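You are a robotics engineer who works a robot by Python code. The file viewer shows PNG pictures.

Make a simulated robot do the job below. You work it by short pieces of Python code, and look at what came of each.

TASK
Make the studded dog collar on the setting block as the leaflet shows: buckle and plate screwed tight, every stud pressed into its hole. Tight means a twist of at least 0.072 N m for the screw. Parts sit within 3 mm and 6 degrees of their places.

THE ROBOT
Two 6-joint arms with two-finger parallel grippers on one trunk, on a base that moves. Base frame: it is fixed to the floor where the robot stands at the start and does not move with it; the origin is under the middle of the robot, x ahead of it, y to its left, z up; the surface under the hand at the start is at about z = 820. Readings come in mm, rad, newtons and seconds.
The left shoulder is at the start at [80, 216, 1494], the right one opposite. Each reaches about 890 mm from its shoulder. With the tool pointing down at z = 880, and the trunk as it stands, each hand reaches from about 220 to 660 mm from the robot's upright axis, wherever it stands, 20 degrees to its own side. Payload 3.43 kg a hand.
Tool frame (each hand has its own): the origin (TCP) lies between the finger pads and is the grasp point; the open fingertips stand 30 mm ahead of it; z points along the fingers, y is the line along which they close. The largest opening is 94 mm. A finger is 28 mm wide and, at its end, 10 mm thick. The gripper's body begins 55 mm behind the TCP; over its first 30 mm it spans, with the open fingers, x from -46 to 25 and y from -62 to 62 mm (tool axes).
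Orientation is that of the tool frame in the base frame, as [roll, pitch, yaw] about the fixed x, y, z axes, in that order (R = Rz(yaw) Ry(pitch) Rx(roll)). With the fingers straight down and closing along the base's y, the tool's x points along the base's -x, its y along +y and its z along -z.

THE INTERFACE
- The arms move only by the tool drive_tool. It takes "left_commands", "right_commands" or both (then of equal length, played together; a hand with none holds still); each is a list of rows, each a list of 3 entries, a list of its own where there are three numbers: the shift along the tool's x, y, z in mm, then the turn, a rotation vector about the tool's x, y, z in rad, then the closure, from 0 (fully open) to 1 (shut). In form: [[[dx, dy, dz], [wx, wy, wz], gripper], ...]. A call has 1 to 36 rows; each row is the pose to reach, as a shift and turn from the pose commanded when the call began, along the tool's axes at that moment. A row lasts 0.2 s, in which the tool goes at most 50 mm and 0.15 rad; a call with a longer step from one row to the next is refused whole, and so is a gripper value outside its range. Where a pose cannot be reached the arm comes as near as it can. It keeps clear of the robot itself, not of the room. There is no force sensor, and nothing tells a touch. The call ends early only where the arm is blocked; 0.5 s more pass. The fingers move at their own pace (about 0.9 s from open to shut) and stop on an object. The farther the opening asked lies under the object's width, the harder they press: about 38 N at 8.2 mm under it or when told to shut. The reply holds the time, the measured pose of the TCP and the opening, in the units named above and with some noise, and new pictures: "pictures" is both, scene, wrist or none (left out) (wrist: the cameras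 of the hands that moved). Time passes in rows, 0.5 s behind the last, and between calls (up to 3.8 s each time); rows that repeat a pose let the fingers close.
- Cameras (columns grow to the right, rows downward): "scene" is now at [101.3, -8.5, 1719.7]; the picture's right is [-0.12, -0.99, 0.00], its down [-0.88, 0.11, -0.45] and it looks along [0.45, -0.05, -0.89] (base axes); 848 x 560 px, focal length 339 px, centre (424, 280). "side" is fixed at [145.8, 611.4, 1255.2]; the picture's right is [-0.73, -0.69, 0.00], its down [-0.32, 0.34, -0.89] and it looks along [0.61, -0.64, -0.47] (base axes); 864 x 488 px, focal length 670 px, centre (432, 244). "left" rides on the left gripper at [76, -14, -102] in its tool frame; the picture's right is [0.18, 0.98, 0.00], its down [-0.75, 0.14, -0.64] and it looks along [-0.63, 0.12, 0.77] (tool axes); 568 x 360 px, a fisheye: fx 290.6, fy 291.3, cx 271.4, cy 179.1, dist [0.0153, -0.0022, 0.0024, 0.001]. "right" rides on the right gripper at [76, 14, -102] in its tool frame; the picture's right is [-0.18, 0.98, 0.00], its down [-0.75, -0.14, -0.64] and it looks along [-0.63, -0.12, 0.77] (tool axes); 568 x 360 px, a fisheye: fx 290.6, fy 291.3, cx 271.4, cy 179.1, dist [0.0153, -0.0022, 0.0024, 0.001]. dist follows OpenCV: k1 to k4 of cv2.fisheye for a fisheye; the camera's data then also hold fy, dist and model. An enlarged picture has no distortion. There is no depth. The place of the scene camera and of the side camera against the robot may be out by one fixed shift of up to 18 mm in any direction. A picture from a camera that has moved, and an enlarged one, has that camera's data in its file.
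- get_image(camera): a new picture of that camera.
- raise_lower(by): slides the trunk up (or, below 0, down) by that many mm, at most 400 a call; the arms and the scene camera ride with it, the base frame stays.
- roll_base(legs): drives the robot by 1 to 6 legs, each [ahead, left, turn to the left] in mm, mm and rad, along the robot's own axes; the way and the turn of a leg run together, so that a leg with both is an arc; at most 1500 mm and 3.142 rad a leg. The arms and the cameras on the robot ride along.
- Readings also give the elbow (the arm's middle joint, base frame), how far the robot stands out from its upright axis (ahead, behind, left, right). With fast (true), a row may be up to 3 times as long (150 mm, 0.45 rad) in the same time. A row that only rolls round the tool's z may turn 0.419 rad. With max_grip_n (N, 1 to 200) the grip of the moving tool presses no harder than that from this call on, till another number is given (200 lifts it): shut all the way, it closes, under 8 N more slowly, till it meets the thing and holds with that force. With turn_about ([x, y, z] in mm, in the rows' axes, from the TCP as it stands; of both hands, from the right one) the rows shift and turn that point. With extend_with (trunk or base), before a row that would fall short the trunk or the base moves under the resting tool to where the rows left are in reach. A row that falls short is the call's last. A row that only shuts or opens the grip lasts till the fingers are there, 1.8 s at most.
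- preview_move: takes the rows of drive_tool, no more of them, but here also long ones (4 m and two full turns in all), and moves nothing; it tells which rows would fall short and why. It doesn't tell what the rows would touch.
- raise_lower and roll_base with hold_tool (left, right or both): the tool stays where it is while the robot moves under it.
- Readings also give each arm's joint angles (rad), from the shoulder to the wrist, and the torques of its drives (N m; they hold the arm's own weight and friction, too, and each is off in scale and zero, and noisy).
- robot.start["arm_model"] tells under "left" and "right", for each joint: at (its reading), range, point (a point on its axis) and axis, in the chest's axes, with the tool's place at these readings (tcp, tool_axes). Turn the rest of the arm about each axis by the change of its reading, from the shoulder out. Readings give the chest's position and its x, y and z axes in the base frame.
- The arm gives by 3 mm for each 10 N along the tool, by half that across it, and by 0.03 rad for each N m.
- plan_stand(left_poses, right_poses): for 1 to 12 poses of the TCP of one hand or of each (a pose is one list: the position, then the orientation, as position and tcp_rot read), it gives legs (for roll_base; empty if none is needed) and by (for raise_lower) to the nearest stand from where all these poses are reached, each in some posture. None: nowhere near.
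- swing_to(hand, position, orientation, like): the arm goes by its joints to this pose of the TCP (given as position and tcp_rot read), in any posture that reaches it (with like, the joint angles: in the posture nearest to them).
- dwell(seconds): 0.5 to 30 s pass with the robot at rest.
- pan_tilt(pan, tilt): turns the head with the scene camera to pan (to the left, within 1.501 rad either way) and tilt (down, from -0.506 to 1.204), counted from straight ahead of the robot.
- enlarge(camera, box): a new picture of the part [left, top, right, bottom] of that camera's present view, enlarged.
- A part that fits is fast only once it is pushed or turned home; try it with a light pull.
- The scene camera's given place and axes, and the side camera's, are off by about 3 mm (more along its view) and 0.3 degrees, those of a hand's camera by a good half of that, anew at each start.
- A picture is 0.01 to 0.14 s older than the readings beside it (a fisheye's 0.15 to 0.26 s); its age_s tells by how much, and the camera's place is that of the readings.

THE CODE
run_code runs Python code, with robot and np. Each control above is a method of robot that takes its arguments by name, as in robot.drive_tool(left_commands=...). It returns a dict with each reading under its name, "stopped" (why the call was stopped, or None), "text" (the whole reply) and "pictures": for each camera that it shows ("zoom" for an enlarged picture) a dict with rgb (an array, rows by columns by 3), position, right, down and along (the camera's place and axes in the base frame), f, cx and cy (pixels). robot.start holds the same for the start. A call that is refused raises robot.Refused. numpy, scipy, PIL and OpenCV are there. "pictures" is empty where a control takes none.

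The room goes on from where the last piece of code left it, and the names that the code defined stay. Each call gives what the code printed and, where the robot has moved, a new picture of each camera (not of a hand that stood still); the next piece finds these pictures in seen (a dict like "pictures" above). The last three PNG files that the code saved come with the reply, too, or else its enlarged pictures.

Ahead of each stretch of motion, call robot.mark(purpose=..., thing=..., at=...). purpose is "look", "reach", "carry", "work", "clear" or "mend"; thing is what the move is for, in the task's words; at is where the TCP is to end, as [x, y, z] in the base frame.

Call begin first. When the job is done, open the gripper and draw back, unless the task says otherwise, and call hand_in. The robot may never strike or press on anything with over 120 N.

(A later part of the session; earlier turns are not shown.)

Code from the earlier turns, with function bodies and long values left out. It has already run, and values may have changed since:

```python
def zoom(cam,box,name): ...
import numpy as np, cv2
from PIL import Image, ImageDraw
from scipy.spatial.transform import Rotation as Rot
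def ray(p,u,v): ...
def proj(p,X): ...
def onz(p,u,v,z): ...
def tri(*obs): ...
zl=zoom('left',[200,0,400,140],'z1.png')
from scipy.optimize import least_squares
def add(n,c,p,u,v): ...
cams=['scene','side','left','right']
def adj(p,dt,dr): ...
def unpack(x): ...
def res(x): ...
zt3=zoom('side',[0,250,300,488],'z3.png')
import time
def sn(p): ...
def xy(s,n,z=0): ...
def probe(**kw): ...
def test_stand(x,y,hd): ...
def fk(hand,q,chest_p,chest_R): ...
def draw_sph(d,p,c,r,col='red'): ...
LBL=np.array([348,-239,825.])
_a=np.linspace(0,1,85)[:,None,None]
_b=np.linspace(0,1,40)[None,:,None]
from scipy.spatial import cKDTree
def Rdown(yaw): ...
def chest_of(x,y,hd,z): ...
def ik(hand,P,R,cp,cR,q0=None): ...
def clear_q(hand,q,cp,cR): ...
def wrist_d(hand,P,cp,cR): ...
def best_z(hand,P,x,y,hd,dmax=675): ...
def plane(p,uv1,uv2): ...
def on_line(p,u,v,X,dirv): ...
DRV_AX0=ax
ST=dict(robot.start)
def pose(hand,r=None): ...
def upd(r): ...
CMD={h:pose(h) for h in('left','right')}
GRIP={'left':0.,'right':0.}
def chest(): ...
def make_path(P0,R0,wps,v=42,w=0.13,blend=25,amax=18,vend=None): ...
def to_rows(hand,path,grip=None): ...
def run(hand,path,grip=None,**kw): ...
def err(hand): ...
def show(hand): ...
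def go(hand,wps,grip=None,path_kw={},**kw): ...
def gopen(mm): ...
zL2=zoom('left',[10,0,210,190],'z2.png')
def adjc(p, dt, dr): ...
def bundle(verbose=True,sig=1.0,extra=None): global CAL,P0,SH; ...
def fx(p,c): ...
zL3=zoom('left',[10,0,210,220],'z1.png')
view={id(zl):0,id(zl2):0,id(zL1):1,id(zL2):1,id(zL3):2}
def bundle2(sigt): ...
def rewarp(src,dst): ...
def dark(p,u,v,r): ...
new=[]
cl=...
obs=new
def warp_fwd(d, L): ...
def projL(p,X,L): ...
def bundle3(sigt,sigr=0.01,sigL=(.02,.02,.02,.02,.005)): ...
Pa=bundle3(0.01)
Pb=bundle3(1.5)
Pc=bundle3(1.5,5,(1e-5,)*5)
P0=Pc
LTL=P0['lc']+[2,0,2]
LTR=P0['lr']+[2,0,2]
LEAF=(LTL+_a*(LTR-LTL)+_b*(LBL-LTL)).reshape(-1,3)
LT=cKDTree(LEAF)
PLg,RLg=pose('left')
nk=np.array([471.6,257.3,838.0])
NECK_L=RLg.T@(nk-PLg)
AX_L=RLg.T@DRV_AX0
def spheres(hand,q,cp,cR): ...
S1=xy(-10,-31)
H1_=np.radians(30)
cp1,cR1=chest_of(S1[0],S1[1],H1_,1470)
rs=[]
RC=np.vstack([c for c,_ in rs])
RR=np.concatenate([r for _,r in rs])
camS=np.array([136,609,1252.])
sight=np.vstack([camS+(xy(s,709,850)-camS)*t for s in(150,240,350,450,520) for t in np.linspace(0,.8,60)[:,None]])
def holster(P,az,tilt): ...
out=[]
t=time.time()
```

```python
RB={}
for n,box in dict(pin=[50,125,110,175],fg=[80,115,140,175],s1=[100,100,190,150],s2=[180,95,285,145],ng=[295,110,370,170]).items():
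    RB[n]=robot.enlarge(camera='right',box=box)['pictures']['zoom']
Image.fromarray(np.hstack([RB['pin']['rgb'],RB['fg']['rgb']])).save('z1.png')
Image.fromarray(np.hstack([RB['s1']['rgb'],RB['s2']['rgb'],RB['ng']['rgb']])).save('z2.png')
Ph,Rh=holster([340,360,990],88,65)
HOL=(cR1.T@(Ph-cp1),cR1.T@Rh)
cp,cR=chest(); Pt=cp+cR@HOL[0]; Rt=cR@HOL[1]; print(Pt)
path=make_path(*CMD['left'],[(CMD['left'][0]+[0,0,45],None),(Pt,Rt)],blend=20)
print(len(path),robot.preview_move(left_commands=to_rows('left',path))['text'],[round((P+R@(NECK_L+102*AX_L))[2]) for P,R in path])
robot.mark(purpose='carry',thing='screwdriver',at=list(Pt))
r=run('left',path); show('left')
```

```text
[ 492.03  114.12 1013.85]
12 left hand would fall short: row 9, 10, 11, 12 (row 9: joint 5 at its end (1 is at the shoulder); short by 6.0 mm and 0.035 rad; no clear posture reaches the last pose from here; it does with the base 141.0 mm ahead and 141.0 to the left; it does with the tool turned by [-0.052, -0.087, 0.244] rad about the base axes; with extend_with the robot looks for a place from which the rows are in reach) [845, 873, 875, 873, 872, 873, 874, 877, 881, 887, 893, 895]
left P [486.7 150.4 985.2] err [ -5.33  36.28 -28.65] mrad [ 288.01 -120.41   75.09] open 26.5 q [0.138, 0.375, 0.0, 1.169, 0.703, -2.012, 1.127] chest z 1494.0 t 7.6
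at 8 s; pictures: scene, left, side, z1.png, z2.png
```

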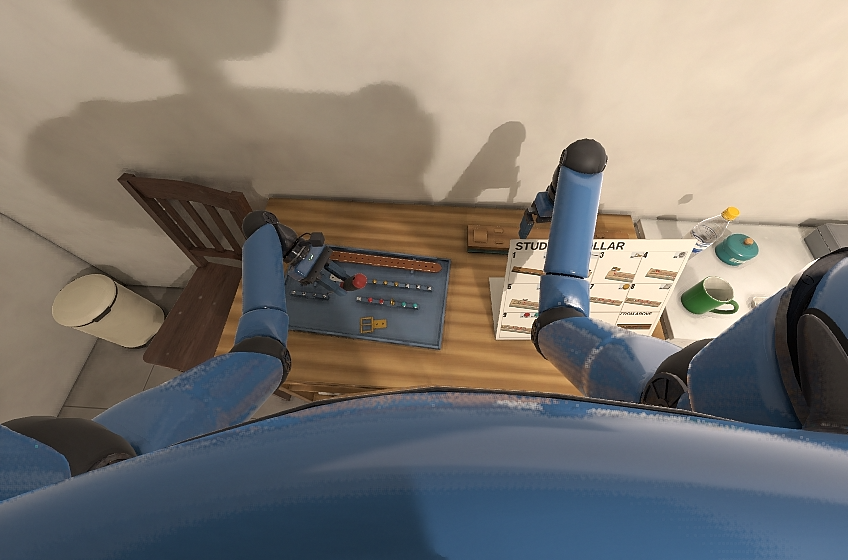

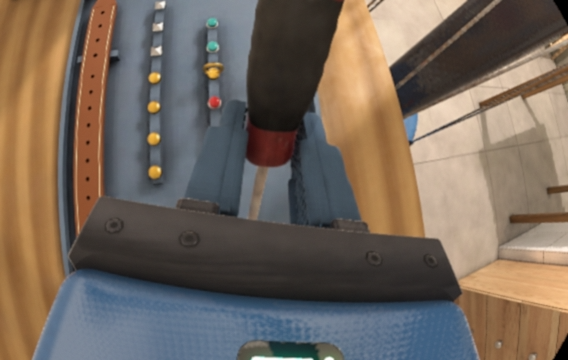

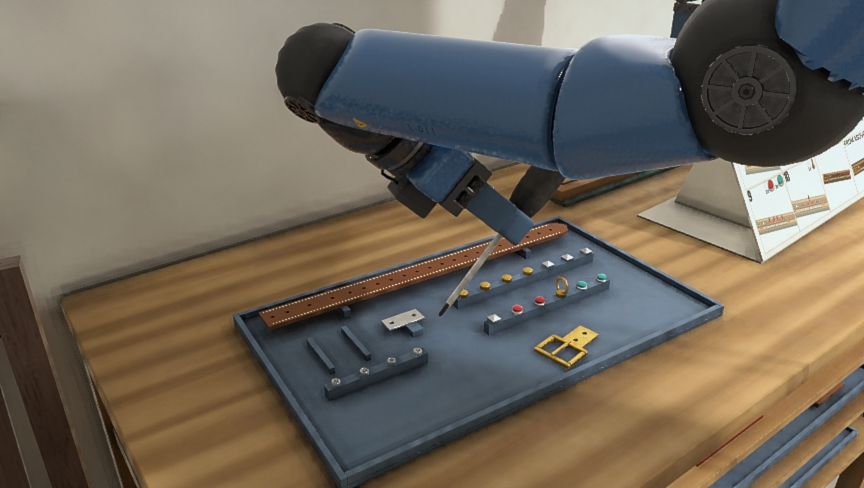

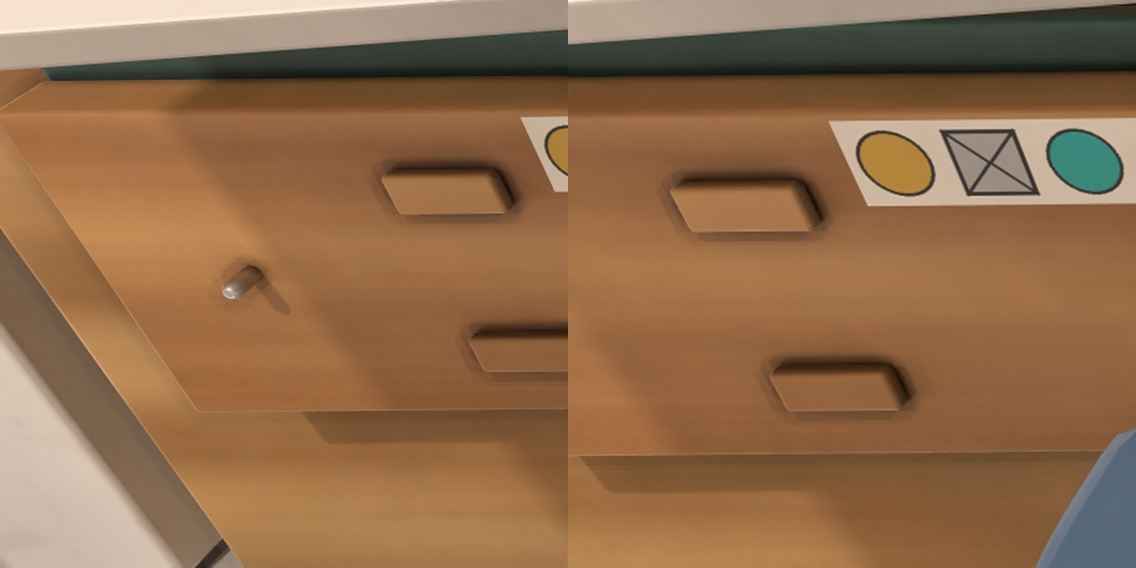

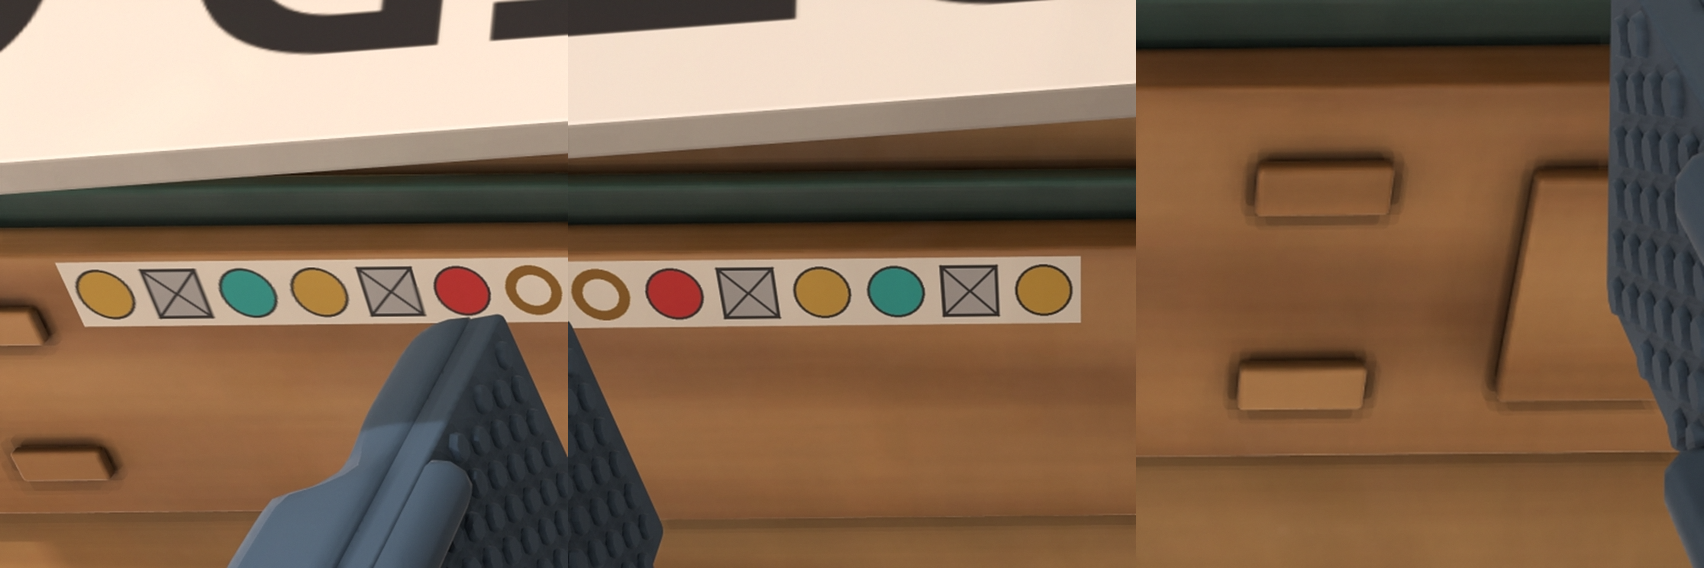

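```python
CMD['left']=pose('left')
def run(hand,path,grip=None,check=True,**kw):
    n=len(path); g=[GRIP[hand]]*n if grip is None else ([grip]*n if np.isscalar(grip) else list(grip))
    for i in range(0,n,36):
        rows=to_rows(hand,path[i:i+36],g[i:i+36])
        if check:
            pk={k:v for k,v in kw.items() if k=='turn_about'}
            t=robot.preview_move(**{hand+'_commands':rows},**pk)['text']
            if 'every row is in reach' not in t: raise RuntimeError(t)
        r=upd(robot.drive_tool(**{hand+'_commands':rows},**kw))
        CMD[hand]=path[i:i+36][-1]; GRIP[hand]=g[i:i+36][-1]
        if r['stopped'] or 'short' in r['text']:
            print(r['text']); CMD[hand]=pose(hand); raise RuntimeError('stopped')
    return r
def base_now(): return np.array(ST['robot x, y, heading'],float)
def leg_to(x,y,h):
    b=base_now(); p=Rot.from_euler('z',-b[2]).apply([x-b[0],y-b[1],0])[:2]; th=h-b[2]
    V=np.eye(2) if abs(th)<1e-6 else np.array([[np.sin(th),-(1-np.cos(th))],[1-np.cos(th),np.sin(th)]])/th
    v=np.linalg.solve(V,p); return [float(v[0]),float(v[1]),float(th)]
def leg_path(leg,n=20):
    b=base_now(); out=[]
    for t in np.linspace(1e-4,1,n):
        th=leg[2]*t+1e-9; V=np.array([[np.sin(th),-(1-np.cos(th))],[1-np.cos(th),np.sin(th)]])/th
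        p=Rot.from_euler('z',b[2]).apply(np.r_[V@np.array(leg[:2])*t,0]); out.append([b[0]+p[0],b[1]+p[1],b[2]+th])
    return np.array(out)
def clear_now(hand,q,cp,cR):
    T,R,_,_=fk(hand,q,cp,cR); c,r_=spheres(hand,q,cp,cR); o=ST[hand+'_opening']/2+7
    c=np.vstack([c]+[T+R@[0,s*o,z] for s in(-1,1) for z in(-40,-10,20)]); r_=np.r_[r_,[17]*6]
    return (LT.query(c)[0]-r_).min()
leg=leg_to(S1[0],S1[1],H1_); print(leg)
for b in leg_path(leg,12): print(sn(b),round(np.degrees(b[2])),round(clear_now('right',ST['right_joint angles'],*chest_of(*b,1494))),end=' | ')
```

```text
[-24.25418397000161, 22.298704446408916, 0.5265987755982988]
[-0.22  0.06] 0 17 | [-1.77 -2.5 ] 3 28 | [-3.19 -5.13] 5 37 | [-4.49 -7.83] 8 46 | [ -5.66 -10.59] 11 55 | [ -6.7 -13.4] 14 70 | [ -7.6  -16.26] 16 84 | [ -8.36 -19.15] 19 103 | [ -8.98 -22.08] 22 124 | [ -9.46 -25.04] 25 148 | [ -9.8  -28.01] 27 165 | [-10. -31.] 30 181 |
at 8 s; pictures: none, as the robot has not moved
```

```python
def ride(f,hold=(),**kw):
    """call a base or trunk move and carry the commanded poses along"""
    c0,R0=chest(); r=upd(f(**kw)); c1,R1=chest()
    for h in('left','right'):
        if h in hold: continue
        P,R=CMD[h]; CMD[h]=(c1+R1@R0.T@(P-c0),R1@R0.T@R)
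    return r
robot.mark(purpose='reach',thing='strap',at=[609,-20,1065])
r=ride(robot.roll_base,legs=[leg]); print(r['text']); show('left'); show('right')
```

```text
time: 9.6
left_position: [319.5, 385.8, 985.4]
left_tcp_rot: [3.083, -0.821, -1.486]
left_opening: 26.5
left_joint angles: [0.136, 0.374, 0.0, 1.173, 0.702, -2.011, 1.129]
left_joint torques: [0.85, 15.03, 0.44, 5.36, 0.91, -0.62, 0.0]
left_elbow: [67.1, 344.4, 1168.6]
right_position: [608.5, -32.4, 1065.2]
right_tcp_rot: [3.141, -0.002, -2.624]
right_opening: 93.7
right_joint angles: [0.302, 0.375, 0.0, 1.632, 0.0, -2.009, -0.302]
right_joint torques: [0.48, 14.12, 1.69, 7.83, 0.04, -0.14, -0.06]
right_elbow: [310.6, -97.5, 1173.6]
trunk travel left (down, up): [-825.0, 15.0]
robot x, y, heading: [-26.4, 11.0, 0.517]
stands out: [613.0, 397.0, 352.0, 419.0]
chest position: [-26.3, 14.8, 1492.3]
chest axes: [[0.8689, 0.4951, -0.0008], [-0.4951, 0.8689, 0.0009], [0.0011, -0.0004, 1.0]]
head pan, tilt: [-0.119, 1.1]
left P [319.5 385.8 985.4] err [-1.64 -0.61  1.96] mrad [2.28 0.83 0.62] open 26.5 q [0.136, 0.374, 0.0, 1.173, 0.702, -2.011, 1.129] chest z 1492.3 t 9.6
right P [ 608.5  -32.4 1065.2] err [-1.38  1.01  1.93] mrad [-1.58  0.97  1.27] open 93.7 q [0.302, 0.375, 0.0, 1.632, 0.0, -2.009, -0.302] chest z 1492.3 t 9.6
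at 10 s; pictures: scene, right, left, side
```

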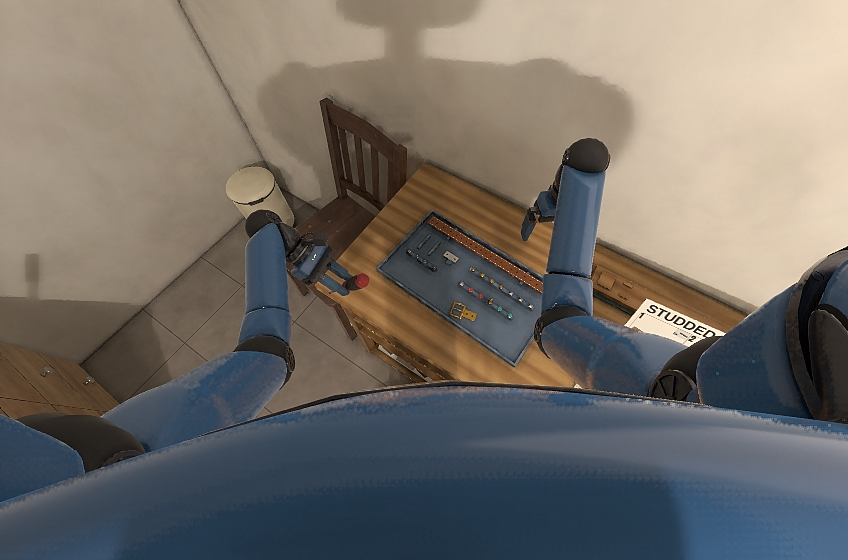

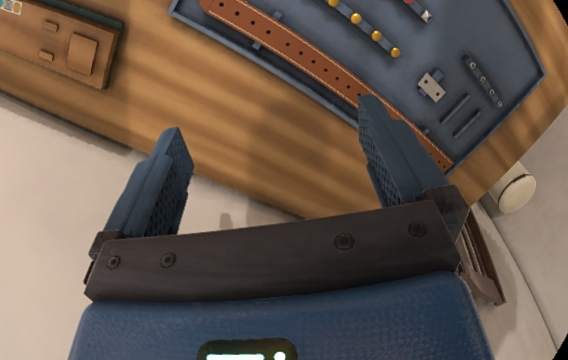

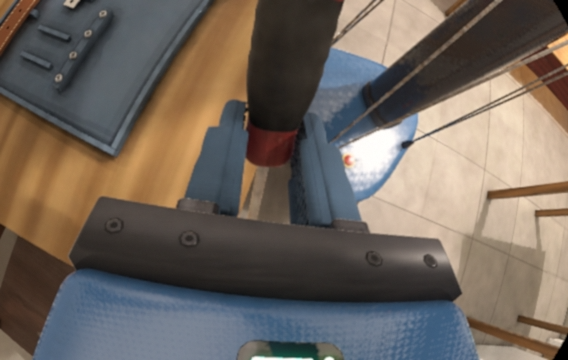

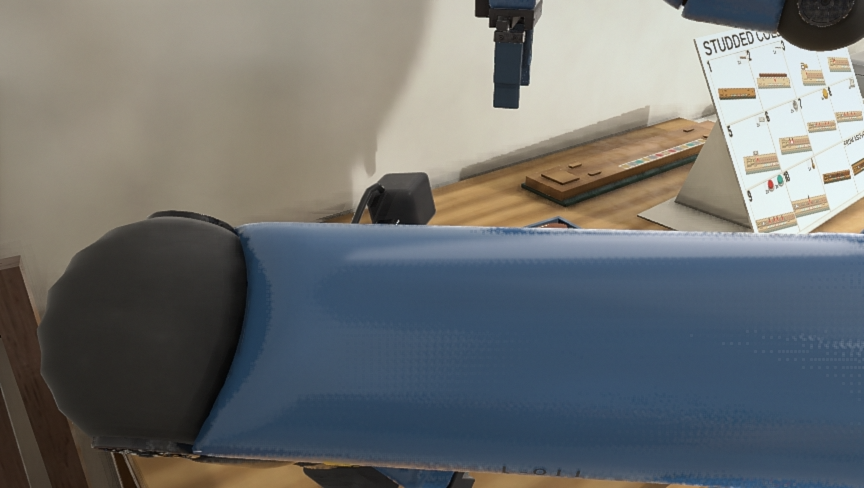

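```python
CMD={h:pose(h) for h in('left','right')}
P,R=pose('left'); tip=P+R@(NECK_L+102*AX_L); print('tip',tip,sn(tip))
def ortho(p,c,ex,ey,w,h,res):
    """picture resampled on the plane through c with axes ex (right), ey (down); res mm per px"""
    u,v=np.meshgrid((np.arange(w)+.5-w/2)*res,(np.arange(h)+.5-h/2)*res)
    uv=(proj(p,c+u[...,None]*ex+v[...,None]*ey)-.5).astype(np.float32)
    return cv2.remap(p['rgb'],uv[...,0],uv[...,1],cv2.INTER_CUBIC)
ZB=843.0
f_=lambda n:fx(RB[n],'right')
S={}
for k,(n,u,v) in {11:('s1',176,293.5),8:('s1',390.5,291.5),4:('s2',180,293),1:('s2',402,291)}.items(): S[k]=sn(onz(f_(n),u,v,ZB)); print(k,S[k])
print(11,sn(onz(f_('fg'),422,162,ZB)))
for n,pts in (('fg',[(103,190),(235,188),(252,231),(122,231),(202,375),(325,374),(339,410),(219,410)]),('ng',[(120,172),(257,171),(253,215),(119,215),(103,371),(230,370),(227,408),(102,409)])):
    print(n,np.array([sn(onz(f_(n),*uv,ZB+4)) for uv in pts]).tolist().__repr__()[:0],[tuple(sn(onz(f_(n),*uv,ZB+4)).round(1)) for uv in pts])
print('guide base near edge',sn(onz(f_('fg'),170,180,ZB)),sn(onz(f_('fg'),265,364,ZB)))
print('pin base',sn(onz(f_('pin'),253,273,ZB)),[ (z,sn(onz(f_('pin'),230,292,ZB+z))) for z in(6,7,8,9)])
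zr3=zoom('right',[0,0,140,100],'z1.png'); zr4=zoom('right',[190,0,400,130],'z2.png'); zr5=zoom('right',[330,0,520,180],'z3.png')
```

```text
tip [313.97 445.02 879.94] [-493.56  230.24]
11 [459.37 682.08]
8 [405.13 681.97]
4 [332.98 681.64]
1 [278.83 681.54]
11 [459.13 682.04]
fg  [(np.float64(519.2), np.float64(685.3)), (np.float64(494.1), np.float64(685.1)), (np.float64(494.8), np.float64(694.4)), (np.float64(519.8), np.float64(694.2)), (np.float64(519.2), np.float64(727.9)), (np.float64(494.0), np.float64(727.8)), (np.float64(494.7), np.float64(736.9)), (np.float64(519.5), np.float64(736.6))]
ng  [(np.float64(205.4), np.float64(684.5)), (np.float64(181.2), np.float64(684.5)), (np.float64(180.8), np.float64(693.3)), (np.float64(204.8), np.float64(693.1)), (np.float64(205.1), np.float64(726.8)), (np.float64(181.0), np.float64(726.8)), (np.float64(180.5), np.float64(735.6)), (np.float64(204.6), np.float64(735.6))]
guide base near edge [508.7  685.47] [508.32 727.99]
pin base [563.41 711.65] [(6, array([565.54, 712.85])), (7, array([564.57, 712.21])), (8, array([563.6 , 711.57])), (9, array([562.63, 710.92]))]
at 10 s; pictures: z1.png, z2.png, z3.png
```

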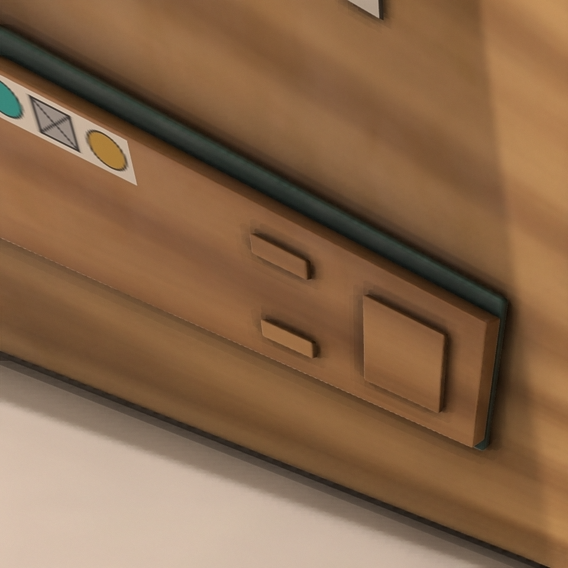

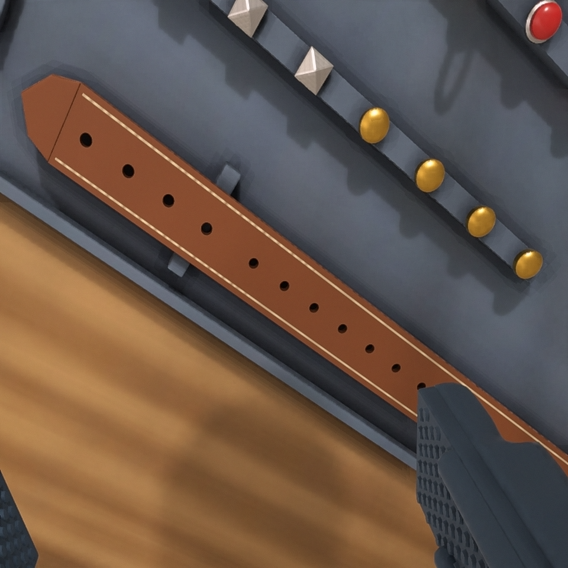

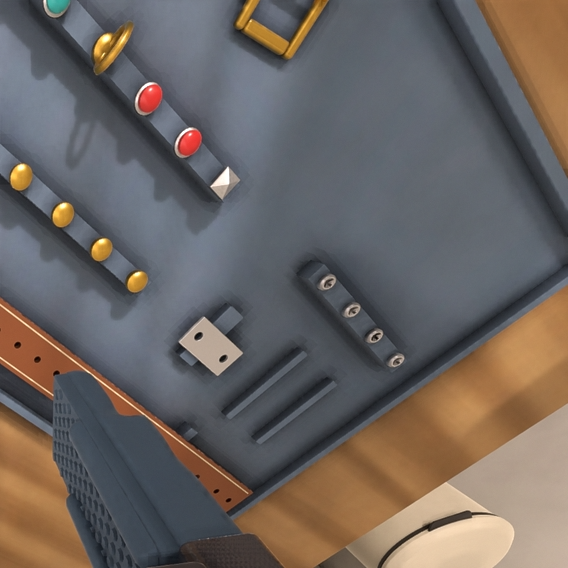

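```python
zt3c=fx(zt3,'side'); l0=fx(zl,'left'); l2=fx(zL2,'left'); l3=fx(zL3,'left'); r4=fx(zr4,'right'); r5=fx(zr5,'right')
print('strap end corners top',tri((zt3c,531,127),(l0,345,482),(r5,226,516))[0],tri((zt3c,552,156),(l0,381,430),(r5,252,491),(l3,197,554)))
print('tray corner top',tri((zt3c,479,131),(l0,352,524),(l3,100,556)))
X,_=tri((zt3c,552,156),(l0,381,430),(r5,252,491),(l3,197,554)); print('thick',on_line(zt3c,553,165,X,np.array([0,0,-1.])),on_line(l3,209,547,X,np.array([0,0,-1.])))
TU=P0['h_a']-P0['H1']; TU[2]=0; TU/=np.linalg.norm(TU); TN=np.array([-TU[1],TU[0],0]); print(TU,TN,np.degrees(np.arctan2(TN[1],TN[0])))
K0t=P0['K0'].copy(); K0t[2]=838.7
tl=lambda X:np.array([(X-K0t)@TU,(X-K0t)@TN,X[2]])
hs=[(86,140),(128,171),(168,201),(206.5,229),(253.5,263.5),(284.5,286),(314,308),(342.5,328.5),(369.5,349),(396,368)]
hs=[dark(zr4,*h,12) for h in hs]; print(np.array([tl(onz(r4,*h,838.7)) for h in hs])[:,:2].T)
print('edges',[tl(onz(r4,*uv,838.7)) for uv in [(80,83),(48,159),(22,91)]])
im=np.vstack([ortho(r4,K0t+TU*230,TU,-TN,1000,400,.22),ortho(l0,K0t+TU*0,TU,-TN,1000,400,.22)]); Image.fromarray(im).save('z1.png')
```

```text
strap end corners top [694.58 293.56 843.06] (array([666.72, 299.92, 840.54]), [0.85, 0.54, 0.53, 1.55])
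tray corner top (array([727.26, 307.53, 831.9 ]), [0.93, 0.2, 1.06])
thick (np.float64(6.43343222291368), np.float64(0.6458159758457555)) (np.float64(3.417885921814206), np.float64(0.16247776789701904))
[-0.25 -0.97  0.  ] [ 0.97 -0.25  0.  ] -14.52075497492084
[[303.56 283.35 263.01 242.83 216.46 198.21 180.03 161.78 143.65 125.34]
 [ -0.02  -0.1   -0.22  -0.25  -0.45  -0.39  -0.48  -0.55  -0.54  -0.66]]
edges [array([314.12, -15.93, 838.7 ]), array([314.1 ,  15.04, 838.7 ]), array([332.58,  -0.57, 838.7 ])]
at 10 s; pictures: z1.png
```

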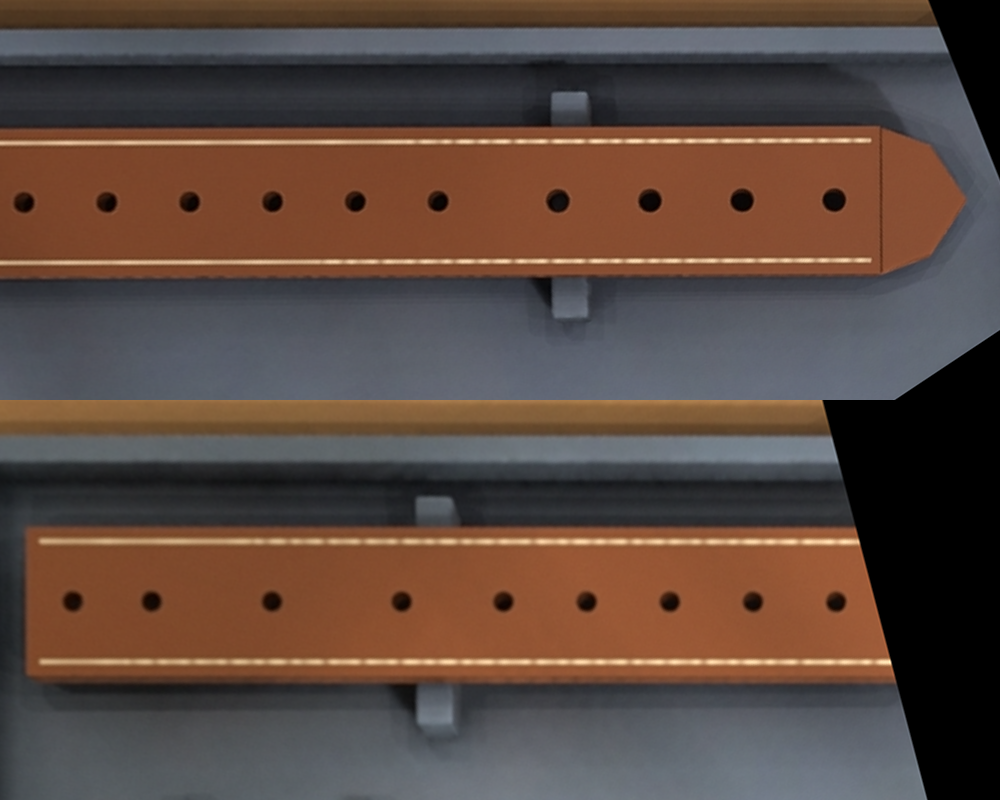

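```python
F94=[robot.enlarge(camera='right',box=b)['pictures']['zoom'] for b in([140,110,220,210],[340,80,420,180])]
Image.fromarray(np.hstack([p['rgb'] for p in F94])).save('z1.png')
yawT=np.arctan2(TU[1],TU[0])+np.pi; print(np.degrees(yawT))
RT=Rdown(yawT)
Gs=K0t+36*TU; Gs[2]=842.5-4+30
def predict(hand,path,z=None):
    cp,cR=chest(); b=base_now(); cp,cR=chest_of(*b,z or TRUNK[0]); q=np.array(ST[hand+'_joint angles']); o=[]
    for P,R in path:
        q,e=ik(hand,P,R,cp,cR,q); o.append((round(clear_q(hand,q,cp,cR)),round(e,1),round(q[3],2)))
    return o,q
TRUNK=[1494.]
b=base_now(); print(best_z('right',Gs,*b,678),best_z('right',xy(296.8,710.3,874.5),*b,678))
path=make_path(*CMD['right'],[(Gs+[0,0,75],RT)])
print(predict('right',path))
```

```text
75.47924502507917
(np.float64(1420.9065289205764), np.float64(582.2307993084502)) (np.float64(1445.1104993667223), np.float64(570.9754484676341))
([(180, np.float64(0.0), np.float64(1.6)), (188, np.float64(0.0), np.float64(1.54)), (199, np.float64(0.0), np.float64(1.44)), (211, np.float64(0.0), np.float64(1.33)), (223, np.float64(0.0), np.float64(1.19)), (236, np.float64(0.0), np.float64(1.04)), (252, np.float64(0.0), np.float64(0.84)), (271, np.float64(0.0), np.float64(0.63)), (284, np.float64(0.0), np.float64(0.5))], array([-0.02,  0.8 ,  0.  ,  0.5 ,  0.  , -1.3 , -0.78]))
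at 10 s; pictures: z1.png
```

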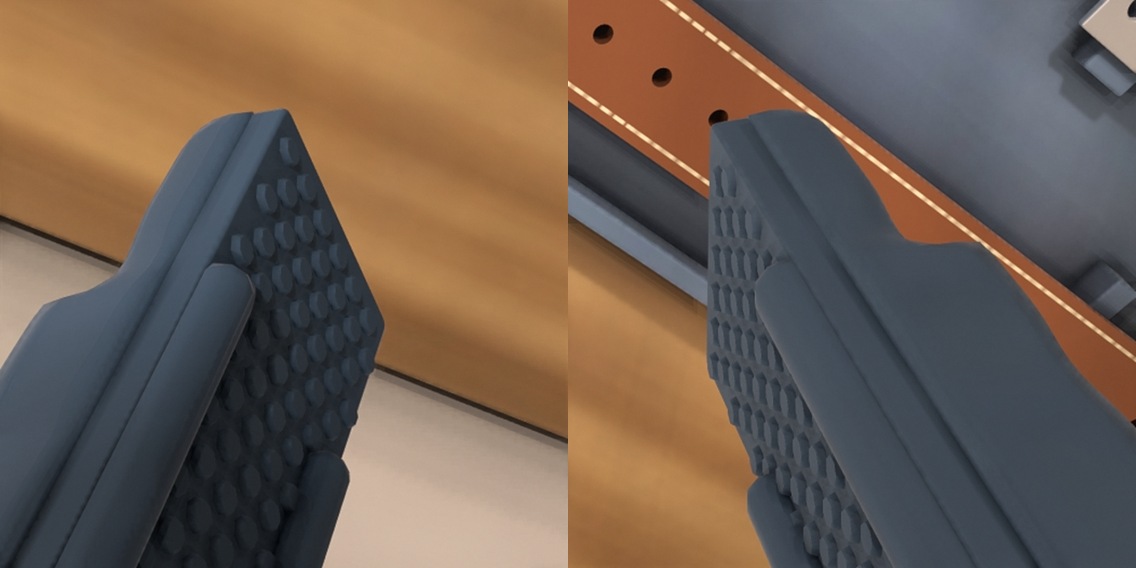

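```python
b=base_now(); cp1,cR1=chest_of(*b,1470)
for P,az,tilt in [((350,350,1000),110,50),((360,350,1000),115,55),((370,340,1005),120,55),((370,350,1010),115,60),((360,330,1005),120,60),((380,340,1010),125,60)]:
    Ph,Rh=holster(P,az,tilt); q,e=ik('left',Ph,Rh,cp1,cR1,ST['left_joint angles']); c,r_=spheres('left',q,cp1,cR1)
    d1=(np.linalg.norm(c[:,None]-RC,axis=2)-r_[:,None]-RR).min(); d2=(np.linalg.norm(c[:,None]-sight,axis=2)-r_[:,None]).min()
    e_=Rh@AX_L; Pr=Ph+Rh@NECK_L-75*e_; xr=np.cross(Rh[:,1],e_); Rr=np.c_[xr,np.cross(e_,xr),e_]
    o=[]
    for k in range(4):
        Rk=Rr@Rot.from_euler('z',k*np.pi/2).as_matrix(); qr,er=ik('right',Pr-60*e_,Rk,cp1,cR1,[-.5,.2,0,1.8,-.7,-1.5,0]); o.append((round(er),qr[4:].round(2).tolist()))
    print(P,az,tilt,round(e,1),q,round(d1),round(d2),'tip',Ph+Rh@(NECK_L+102*AX_L),'\n   ',qr[:4],o)
```

```text
(350, 350, 1000) 110 50 0.0 [ 0.11  0.25  0.    1.45  0.88 -1.86  1.49] 87 16 tip [332.63 401.11 891.62] 
    [-0.29  0.18  0.    1.9 ] [(0, [0.58, -1.73, -0.91]), (0, [0.58, -1.73, 0.66]), (0, [0.58, -1.73, 2.23]), (0, [0.58, -1.73, -2.48])]
(360, 350, 1000) 115 55 0.0 [ 0.13  0.24  0.    1.42  0.96 -1.79  1.52] 73 29 tip [342.32 390.66 887.33] 
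    [-0.31  0.28  0.    1.82] [(0, [0.53, -1.83, -0.97]), (0, [0.53, -1.83, 0.6]), (0, [0.53, -1.83, 2.17]), (0, [0.53, -1.83, -2.54])]
(370, 340, 1005) 120 55 0.0 [ 0.1   0.2   0.    1.49  0.97 -1.71  1.61] 62 20 tip [348.85 378.96 892.33] 
    [-0.26  0.33  0.    1.77] [(0, [0.57, -1.88, -1.07]), (0, [0.57, -1.88, 0.5]), (0, [0.57, -1.88, 2.07]), (0, [0.57, -1.88, -2.65])]
(370, 350, 1010) 115 60 0.0 [ 0.13  0.27  0.    1.36  1.05 -1.79  1.51] 67 32 tip [356.55 381.6  893.89] 
    [-0.34  0.35  0.    1.81] [(0, [0.46, -1.91, -0.94]), (0, [0.46, -1.91, 0.63]), (0, [0.46, -1.91, 2.2]), (0, [0.46, -1.91, -2.51])]
(360, 330, 1005) 120 60 0.0 [ 0.12  0.16  0.    1.49  1.05 -1.71  1.59] 75 34 tip [343.84 360.31 888.89] 
    [-0.31  0.32  0.    1.83] [(0, [0.49, -1.95, -1.03]), (0, [0.49, -1.95, 0.54]), (0, [0.49, -1.95, 2.11]), (0, [0.49, -1.95, -2.6])]
(380, 340, 1010) 125 60 0.0 [ 0.11  0.18  0.    1.48  1.05 -1.63  1.64] 50 29 tip [361.26 368.79 893.89] 
    [-0.29  0.42  0.    1.7 ] [(0, [0.51, -1.97, -1.14]), (0, [0.51, -1.97, 0.43]), (0, [0.51, -1.97, 2.0]), (0, [0.51, -1.97, -2.71])]
at 10 s; pictures: none, as the robot has not moved
```

```python
def run2(pl,pr,gl=None,gr=None,**kw):
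    n=max(len(pl),len(pr)); pl=pl+[pl[-1]]*(n-len(pl)); pr=pr+[pr[-1]]*(n-len(pr))
    a=dict(left_commands=to_rows('left',pl,gl),right_commands=to_rows('right',pr,gr))
    t=robot.preview_move(**a)['text']
    if 'every row is in reach' not in t: raise RuntimeError(t)
    r=upd(robot.drive_tool(**a,**kw))
    CMD['left']=pl[-1];CMD['right']=pr[-1];GRIP['left']=a['left_commands'][-1][2];GRIP['right']=a['right_commands'][-1][2]
    if r['stopped'] or 'short' in r['text']: print(r['text']); raise RuntimeError('stopped')
    return r
def trunk(z,hold=None):
    by=z-TRUNK[0]; kw={'hold_tool':hold} if hold else {}
    r=upd(robot.raise_lower(by=float(by),**kw))
    TRUNK[0]=1509-r['trunk travel left (down, up)'][1]
    for h in('left','right'):
        if hold not in(h,'both'): CMD[h]=(CMD[h][0]+[0,0,by],CMD[h][1])
    print('trunk',TRUNK[0],'t',r['time']); return r
Ph,Rh=holster((355,345,1008+24),112,52)
robot.mark(purpose='reach',thing='strap',at=list(Gs))
r=run2(make_path(*CMD['left'],[(Ph,Rh)],v=25,w=.09),make_path(*CMD['right'],[(Gs+[0,0,74+24],RT)]),None,gopen(44),pictures='wrist')
show('left');show('right')
V={}
V['a']=[robot.enlarge(camera='right',box=b)['pictures']['zoom'] for b in([190,0,380,230],[340,0,540,200])]
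r=trunk(1420); show('left');show('right')
V['b']=[robot.enlarge(camera='right',box=b)['pictures']['zoom'] for b in([190,0,380,230],[340,0,540,200])]
Image.fromarray(np.hstack([p['rgb'] for p in V['a']])).save('z1.png');Image.fromarray(np.hstack([p['rgb'] for p in V['b']])).save('z2.png')
```

```text
left P [ 356.3  345.7 1032.6] err [1.3 0.7 0.6] mrad [-3.04 -1.62  1.29] open 26.5 q [0.096, 0.234, 0.0, 1.48, 0.925, -1.84, 1.545] chest z 1493.4 t 11.9
right P [649.2 162.4 967.3] err [0.1  0.73 0.8 ] mrad [-7.68 -1.71 -2.76] open 44.1 q [-0.012, 0.745, 0.0, 0.689, -0.003, -1.436, -0.784] chest z 1493.4 t 11.9
trunk 1420.0 t 13.3
left P [355.9 344.4 958.9] err [ 0.9 -0.6  0.9] mrad [-5.17 -1.7   0.36] open 26.5 q [0.096, 0.234, 0.0, 1.484, 0.925, -1.841, 1.548] chest z 1417.4 t 13.3
right P [650.8 160.7 893.2] err [ 1.7  -0.97  0.7 ] mrad [-5.75 -2.21 -4.76] open 44.1 q [-0.012, 0.742, 0.0, 0.698, -0.003, -1.44, -0.782] chest z 1417.4 t 13.3
at 13 s; pictures: scene, right, left, side, z1.png, z2.png
```

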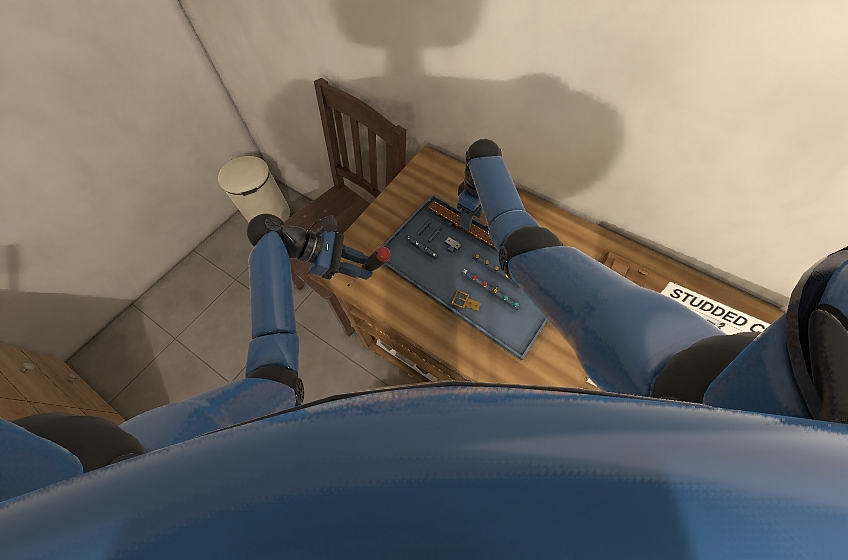

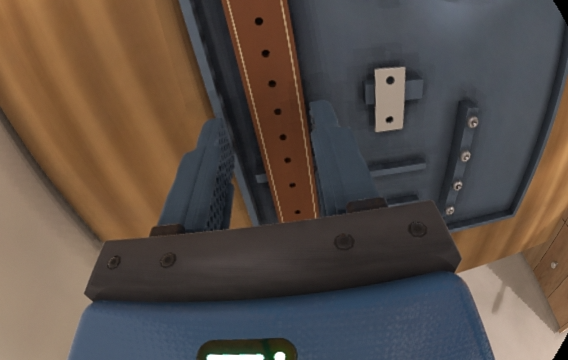

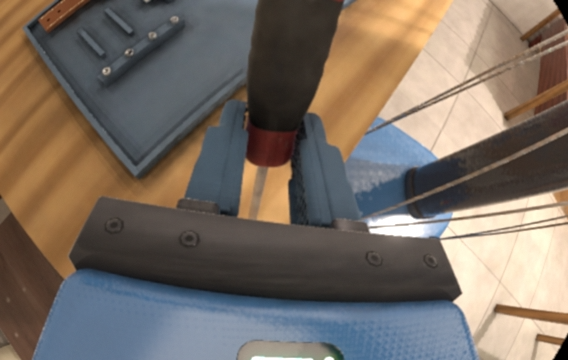

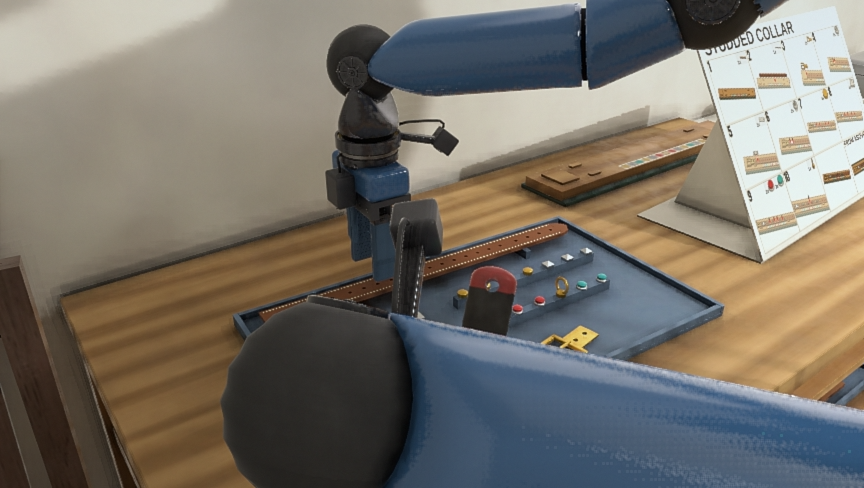

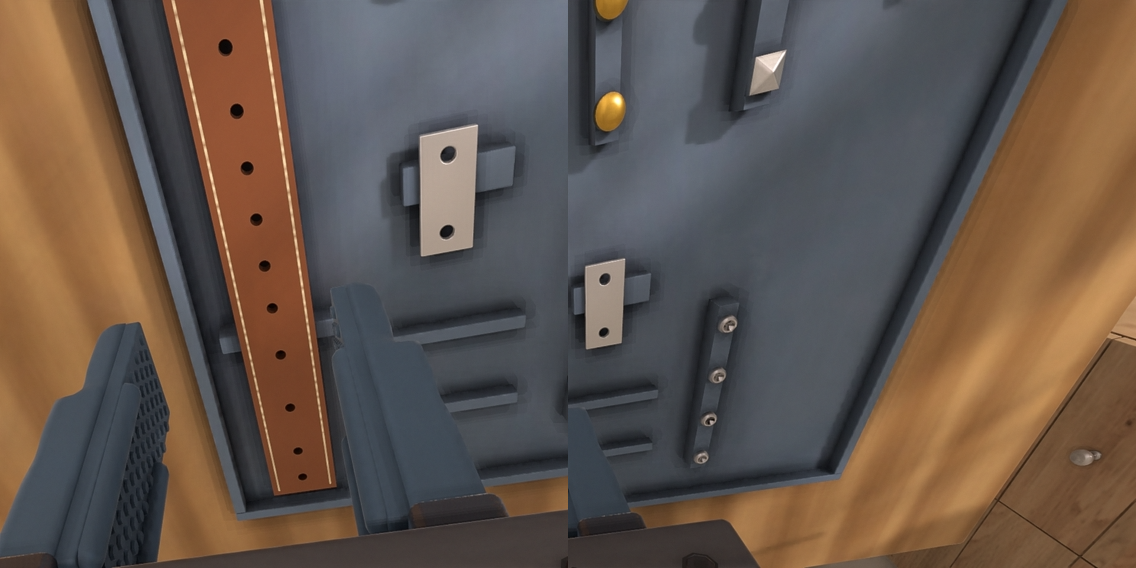

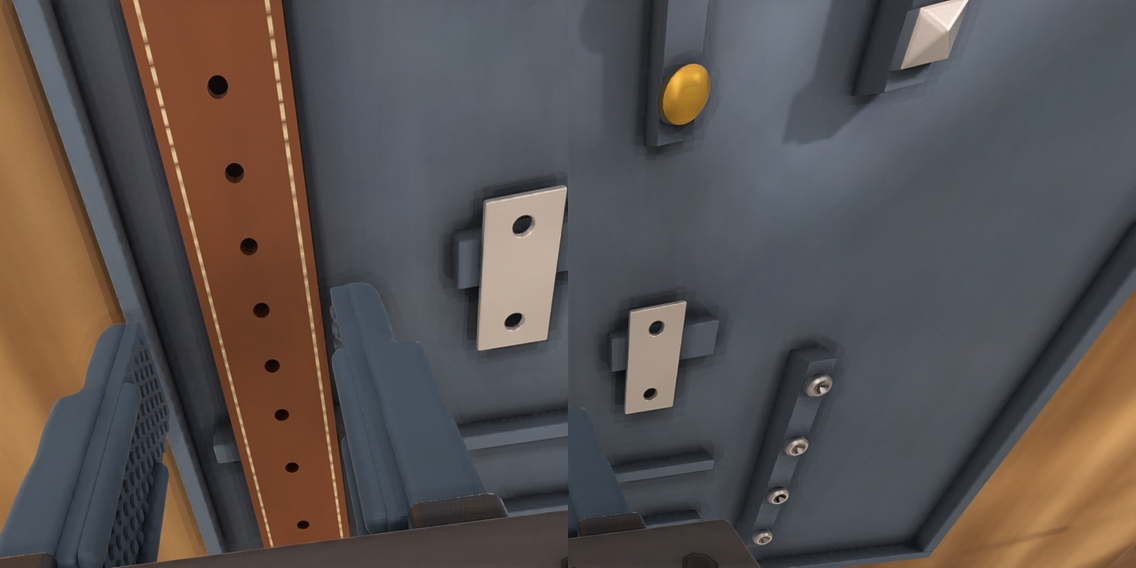

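```python
F44=[robot.enlarge(camera='right',box=b)['pictures']['zoom'] for b in([180,105,260,205],[285,85,365,185])]
Image.fromarray(np.hstack([p['rgb'] for p in F44])).save('z1.png')
def crop(p,u,v,r=24,k=8):
    u0,v0=int(u-r),int(v-r); im=Image.fromarray(p['rgb']).crop((u0,v0,u0+2*r,v0+2*r)).resize((2*r*k,2*r*k),Image.BICUBIC)
    return np.array(im),(u0,v0,k)
np.set_printoptions(precision=4)
for p,L in ((F94[0],None),(F44[0],ST)):
    B=np.array([p['right'],p['down'],p['along']]).T
    if L: P,R=pose('right',L); print(R.T@B,R.T@(p['position']-P))
np.set_printoptions(precision=2)
```

```text
[[-0.1831 -0.7528 -0.6322]
 [ 0.983  -0.1421 -0.1156]
 [-0.0027 -0.6427  0.7662]] [  74.2658   14.9025 -103.9842]
at 13 s; pictures: z1.png
```

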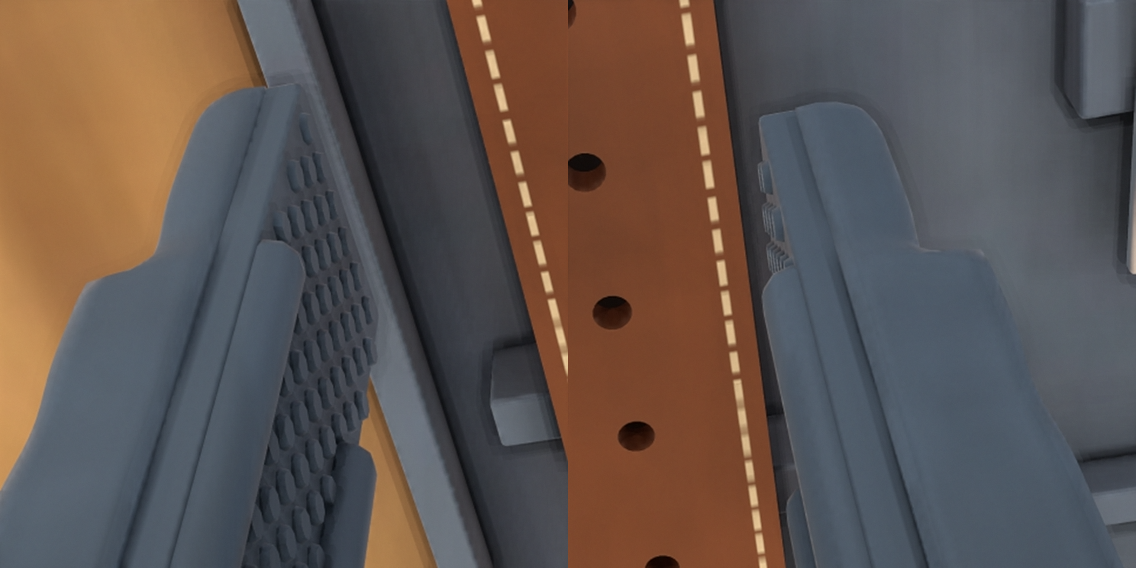

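```python
def orth(B):
    u_,_,vt=np.linalg.svd(B); return u_@vt
MR=orth(np.array([[-.1842,.9829,0],[-.7528,-.1411,-.6428],[-.6319,-.1184,.766]]).T); TR=np.array([76,14.2,-102.])
def in_tool(p,M=None,t=None):
    M=MR if M is None else M; t=TR if t is None else t
    q=dict(p); q['position']=np.array(t,float); q['right'],q['down'],q['along']=M.T; return q
def shifted(p,dy): q=in_tool(p); q['position']=q['position']-[0,dy,0]; return q
for name,s,a,b in [('front corner -y',-1,(288,110),(299,85)),('notch -y',-1,(252,112.5),(267,88)),('rear corner -y',-1,(384,325),(378,328)),('front corner +y',1,(144,125),(192,117)),('notch +y',1,(180,116),(227,109))]:
    i=0 if s<0 else 1
    print(name,tri((shifted(F94[i],s*93.7/2),*a),(shifted(F44[i],s*44.1/2),*b)))
print([onz(shifted(F94[i],s*93.7/2),*uv,30) for i,s,uv in((0,-1,(288,110)),(0,-1,(384,325)),(1,1,(144,125)),(1,1,(141,372)))])
HS={'H1':-93,'H2':-76,'H3':-50,'H4':-22,**{f'K{k}':18*k for k in range(13)},'h_d':242,'h_c':262,'h_b':282,'h_a':302}
def hole_fit(p,u,v,rad_px):
    """centre of a hole's rim: everything darker than the leather around it"""
    r=int(rad_px*1.7)+2; g=p['rgb'][...,0].astype(np.float32); u0,v0=int(u),int(v)
    y0=max(v0-r,0);x0=max(u0-r,0); w=cv2.resize(g[y0:v0+r+1,x0:u0+r+1],None,fx=4,fy=4,interpolation=cv2.INTER_CUBIC)
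    bg=np.median(np.r_[w[0],w[-1],w[:,0],w[:,-1]]); m=(w<bg*0.78).astype(np.uint8)
    n,lab,stt,cen=cv2.connectedComponentsWithStats(m)
    k=1+np.argmin(np.hypot(*(cen[1:]/4-[u0-x0,v0-y0]).T)+1000*(stt[1:,4]<16*rad_px**2*.6))
    c=cv2.convexHull(np.argwhere(lab==k)[:,::-1].astype(np.int32)); M=cv2.moments(c)
    return x0+(M['m10']/M['m00']+.5)/4,y0+(M['m01']/M['m00']+.5)/4
def cam_pose(p):
    B=orth(np.array([p['right'],p['down'],p['along']]).T); R=B@MR.T; return np.array(p['position'])-R@TR,R
def fit_strap(p,pts,ax0,sig_tilt=.005):
    """pose of the hole line in the camera-tool frame: origin K0, unit axis; tilt has a prior from the readings"""
    P,R=cam_pose(p); a0=R.T@ax0; up=R.T@[0,0,1.]; sd=np.cross(up,a0); q=in_tool(p)
    n0=list(pts)[0]; X0=R.T@(onz(p,*pts[n0],843)-P)-HS[n0]*a0
    def f(x):
        a=a0+x[3]*sd+x[4]*up; a/=np.linalg.norm(a)
        return np.r_[np.concatenate([proj(q,x[:3]+HS[n]*a)-uv for n,uv in pts.items()])/.3,x[4]/sig_tilt]
    s=least_squares(f,np.r_[X0,0,0],x_scale=[1,1,1,.01,.01]); x=s.x; a=a0+x[3]*sd+x[4]*up; a/=np.linalg.norm(a)
    return x[:3],a,np.sqrt(np.mean(s.fun[:-1]**2))*.3,x[3:]*1000
for key,pts in (('a',dict(K5=(225.5,47),K4=(236.5,111),K3=(247,168),K2=(256,219.5),K1=(264.5,266),K0=(272,308),H4=(280.5,355),H3=(290,407.5),H2=(298,451),H1=(302.5,477))),('b',dict(K5=(217.5,86.5),K4=(234,173),K3=(249,246.5),K2=(261,310.5),K1=(272,366),K0=(282,414.5),H4=(292.5,467.5),H3=(303,524.5)))):
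    p=V[key][0]; pts={n:np.array(hole_fit(p,*uv,8)) for n,uv in pts.items()}
    o,a,rms,x=fit_strap(p,pts,TU); P,R=cam_pose(p); print(key,'K2 in tool',o+36*a,a*1000,rms,x,'world K0',P+R@o,'tool',P)
```

```text
front corner -y (array([10.9 , -2.55, 32.26]), [0.03, 0.03])
notch -y (array([12.74, -4.62, 29.11]), [0.03, 0.03])
rear corner -y (array([-16.04,  -2.09,  30.53]), [0.62, 0.62])
front corner +y (array([11.76, -0.17, 31.17]), [0.01, 0.01])
notch +y (array([12.36,  2.99, 30.4 ]), [0.05, 0.05])
[array([11.96, -1.48, 30.  ]), array([-14.93,  -1.64,  30.  ]), array([12.33, -0.45, 30.  ]), array([-15.69,  -0.35,  30.  ])]
a K2 in tool [ -2.28   3.11 126.26] [999.97  -4.87   5.73] 0.020040501718031945 [ 2.33 -0.88] world K0 [656.8  198.07 841.61] tool [650.34 160.83 967.84]
b K2 in tool [-1.11  3.8  51.81] [999.97  -6.76   3.58] 0.030518626496143734 [3.09 1.19] world K0 [655.72 199.37 843.3 ] tool [650.22 162.7  895.15]
at 13 s; pictures: none, as the robot has not moved
```

```python
z=robot.enlarge(camera='right',box=[245,5,295,95])['pictures']['zoom']
q=in_tool(z); K5=o+90*a
im=np.hstack([ortho(q,o+18*k*a,np.array([0,1.,0]),np.array([-1.,0,0]),400,400,.02) for k in(5,4,3)])
Image.fromarray(np.clip(im.astype(float)*2,0,255).astype(np.uint8)).save('z1.png')
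for k in (5,4,3): v=o+18*k*a-TR; print(k,v[:2]/v[2])
```

```text
5 [-0.15 -0.07]
4 [-0.27 -0.07]
3 [-0.38 -0.07]
at 13 s; pictures: z1.png
```

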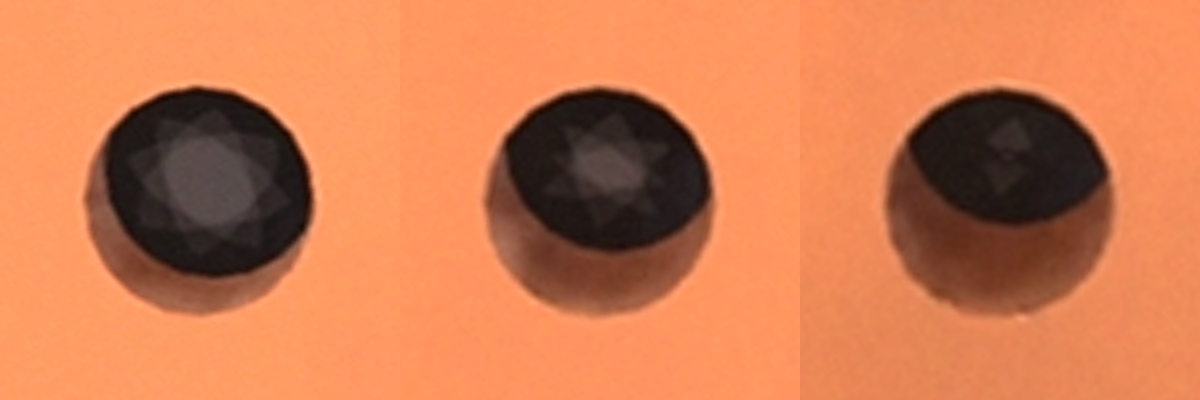

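```python
def rel(hand,d,w=(0,0,0)):
    P,R=CMD[hand]; return P+R@np.array(d,float),R@Rot.from_rotvec(w).as_matrix()
def zR(box): return robot.enlarge(camera='right',box=box)['pictures']['zoom']
def strap_auto(p,o,a,names,rad=2.3):
    q=in_tool(p)
    for it in range(2):
        pts={}
        for n in names:
            X=o+HS[n]*a; uv=proj(q,X); r=rad*p['f']/np.dot(X-TR,MR[:,2])
            if min(uv)<r*1.7 or max(uv)>568-r*1.7: continue
            pts[n]=np.array(hole_fit(p,*uv,r*(1.6 if it==0 else 1)))
        P,R=cam_pose(p); o,a,rms,x=fit_strap(p,pts,R@a)
    return o,a,rms
mid=rel('right',[0,4.8,12]); tgt=rel('right',[0,4.8,24.8])
path=make_path(*CMD['right'],[mid,tgt],v=14,amax=9,blend=5)
r=run('right',path+[path[-1]],[GRIP['right']]*len(path)+[1.0]); show('right'); print(ST['right_joint torques'])
p=zR([200,0,370,230]); o1,a1,rms=strap_auto(p,np.array([-37.1,-1,27]),np.array([1.,0,0]),['K5','K4','K3','K2','K1','K0','H4']); print(o1+36*a1,a1*1000,rms,cam_pose(p)[0])
F32=[zR(b) for b in([190,105,270,205],[270,85,350,185])]
Image.fromarray(np.hstack([x['rgb'] for x in [p]+F32])).save('z1.png')
```

```text
right P [645.8 160.7 869.2] err [ 1.34 -2.17  1.5 ] mrad [-5.24 -0.28 -4.76] open 31.4 q [-0.017, 0.764, 0.0, 0.574, -0.003, -1.339, -0.777] chest z 1417.4 t 15.5
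[0.3, 18.96, 1.67, 7.37, -0.09, -0.18, -0.04]
[-1.98 -1.04 27.27] [999.96  -7.47   4.73] 0.029431802582292797 [644.86 162.58 869.19]
at 16 s; pictures: scene, right, side, z1.png
```

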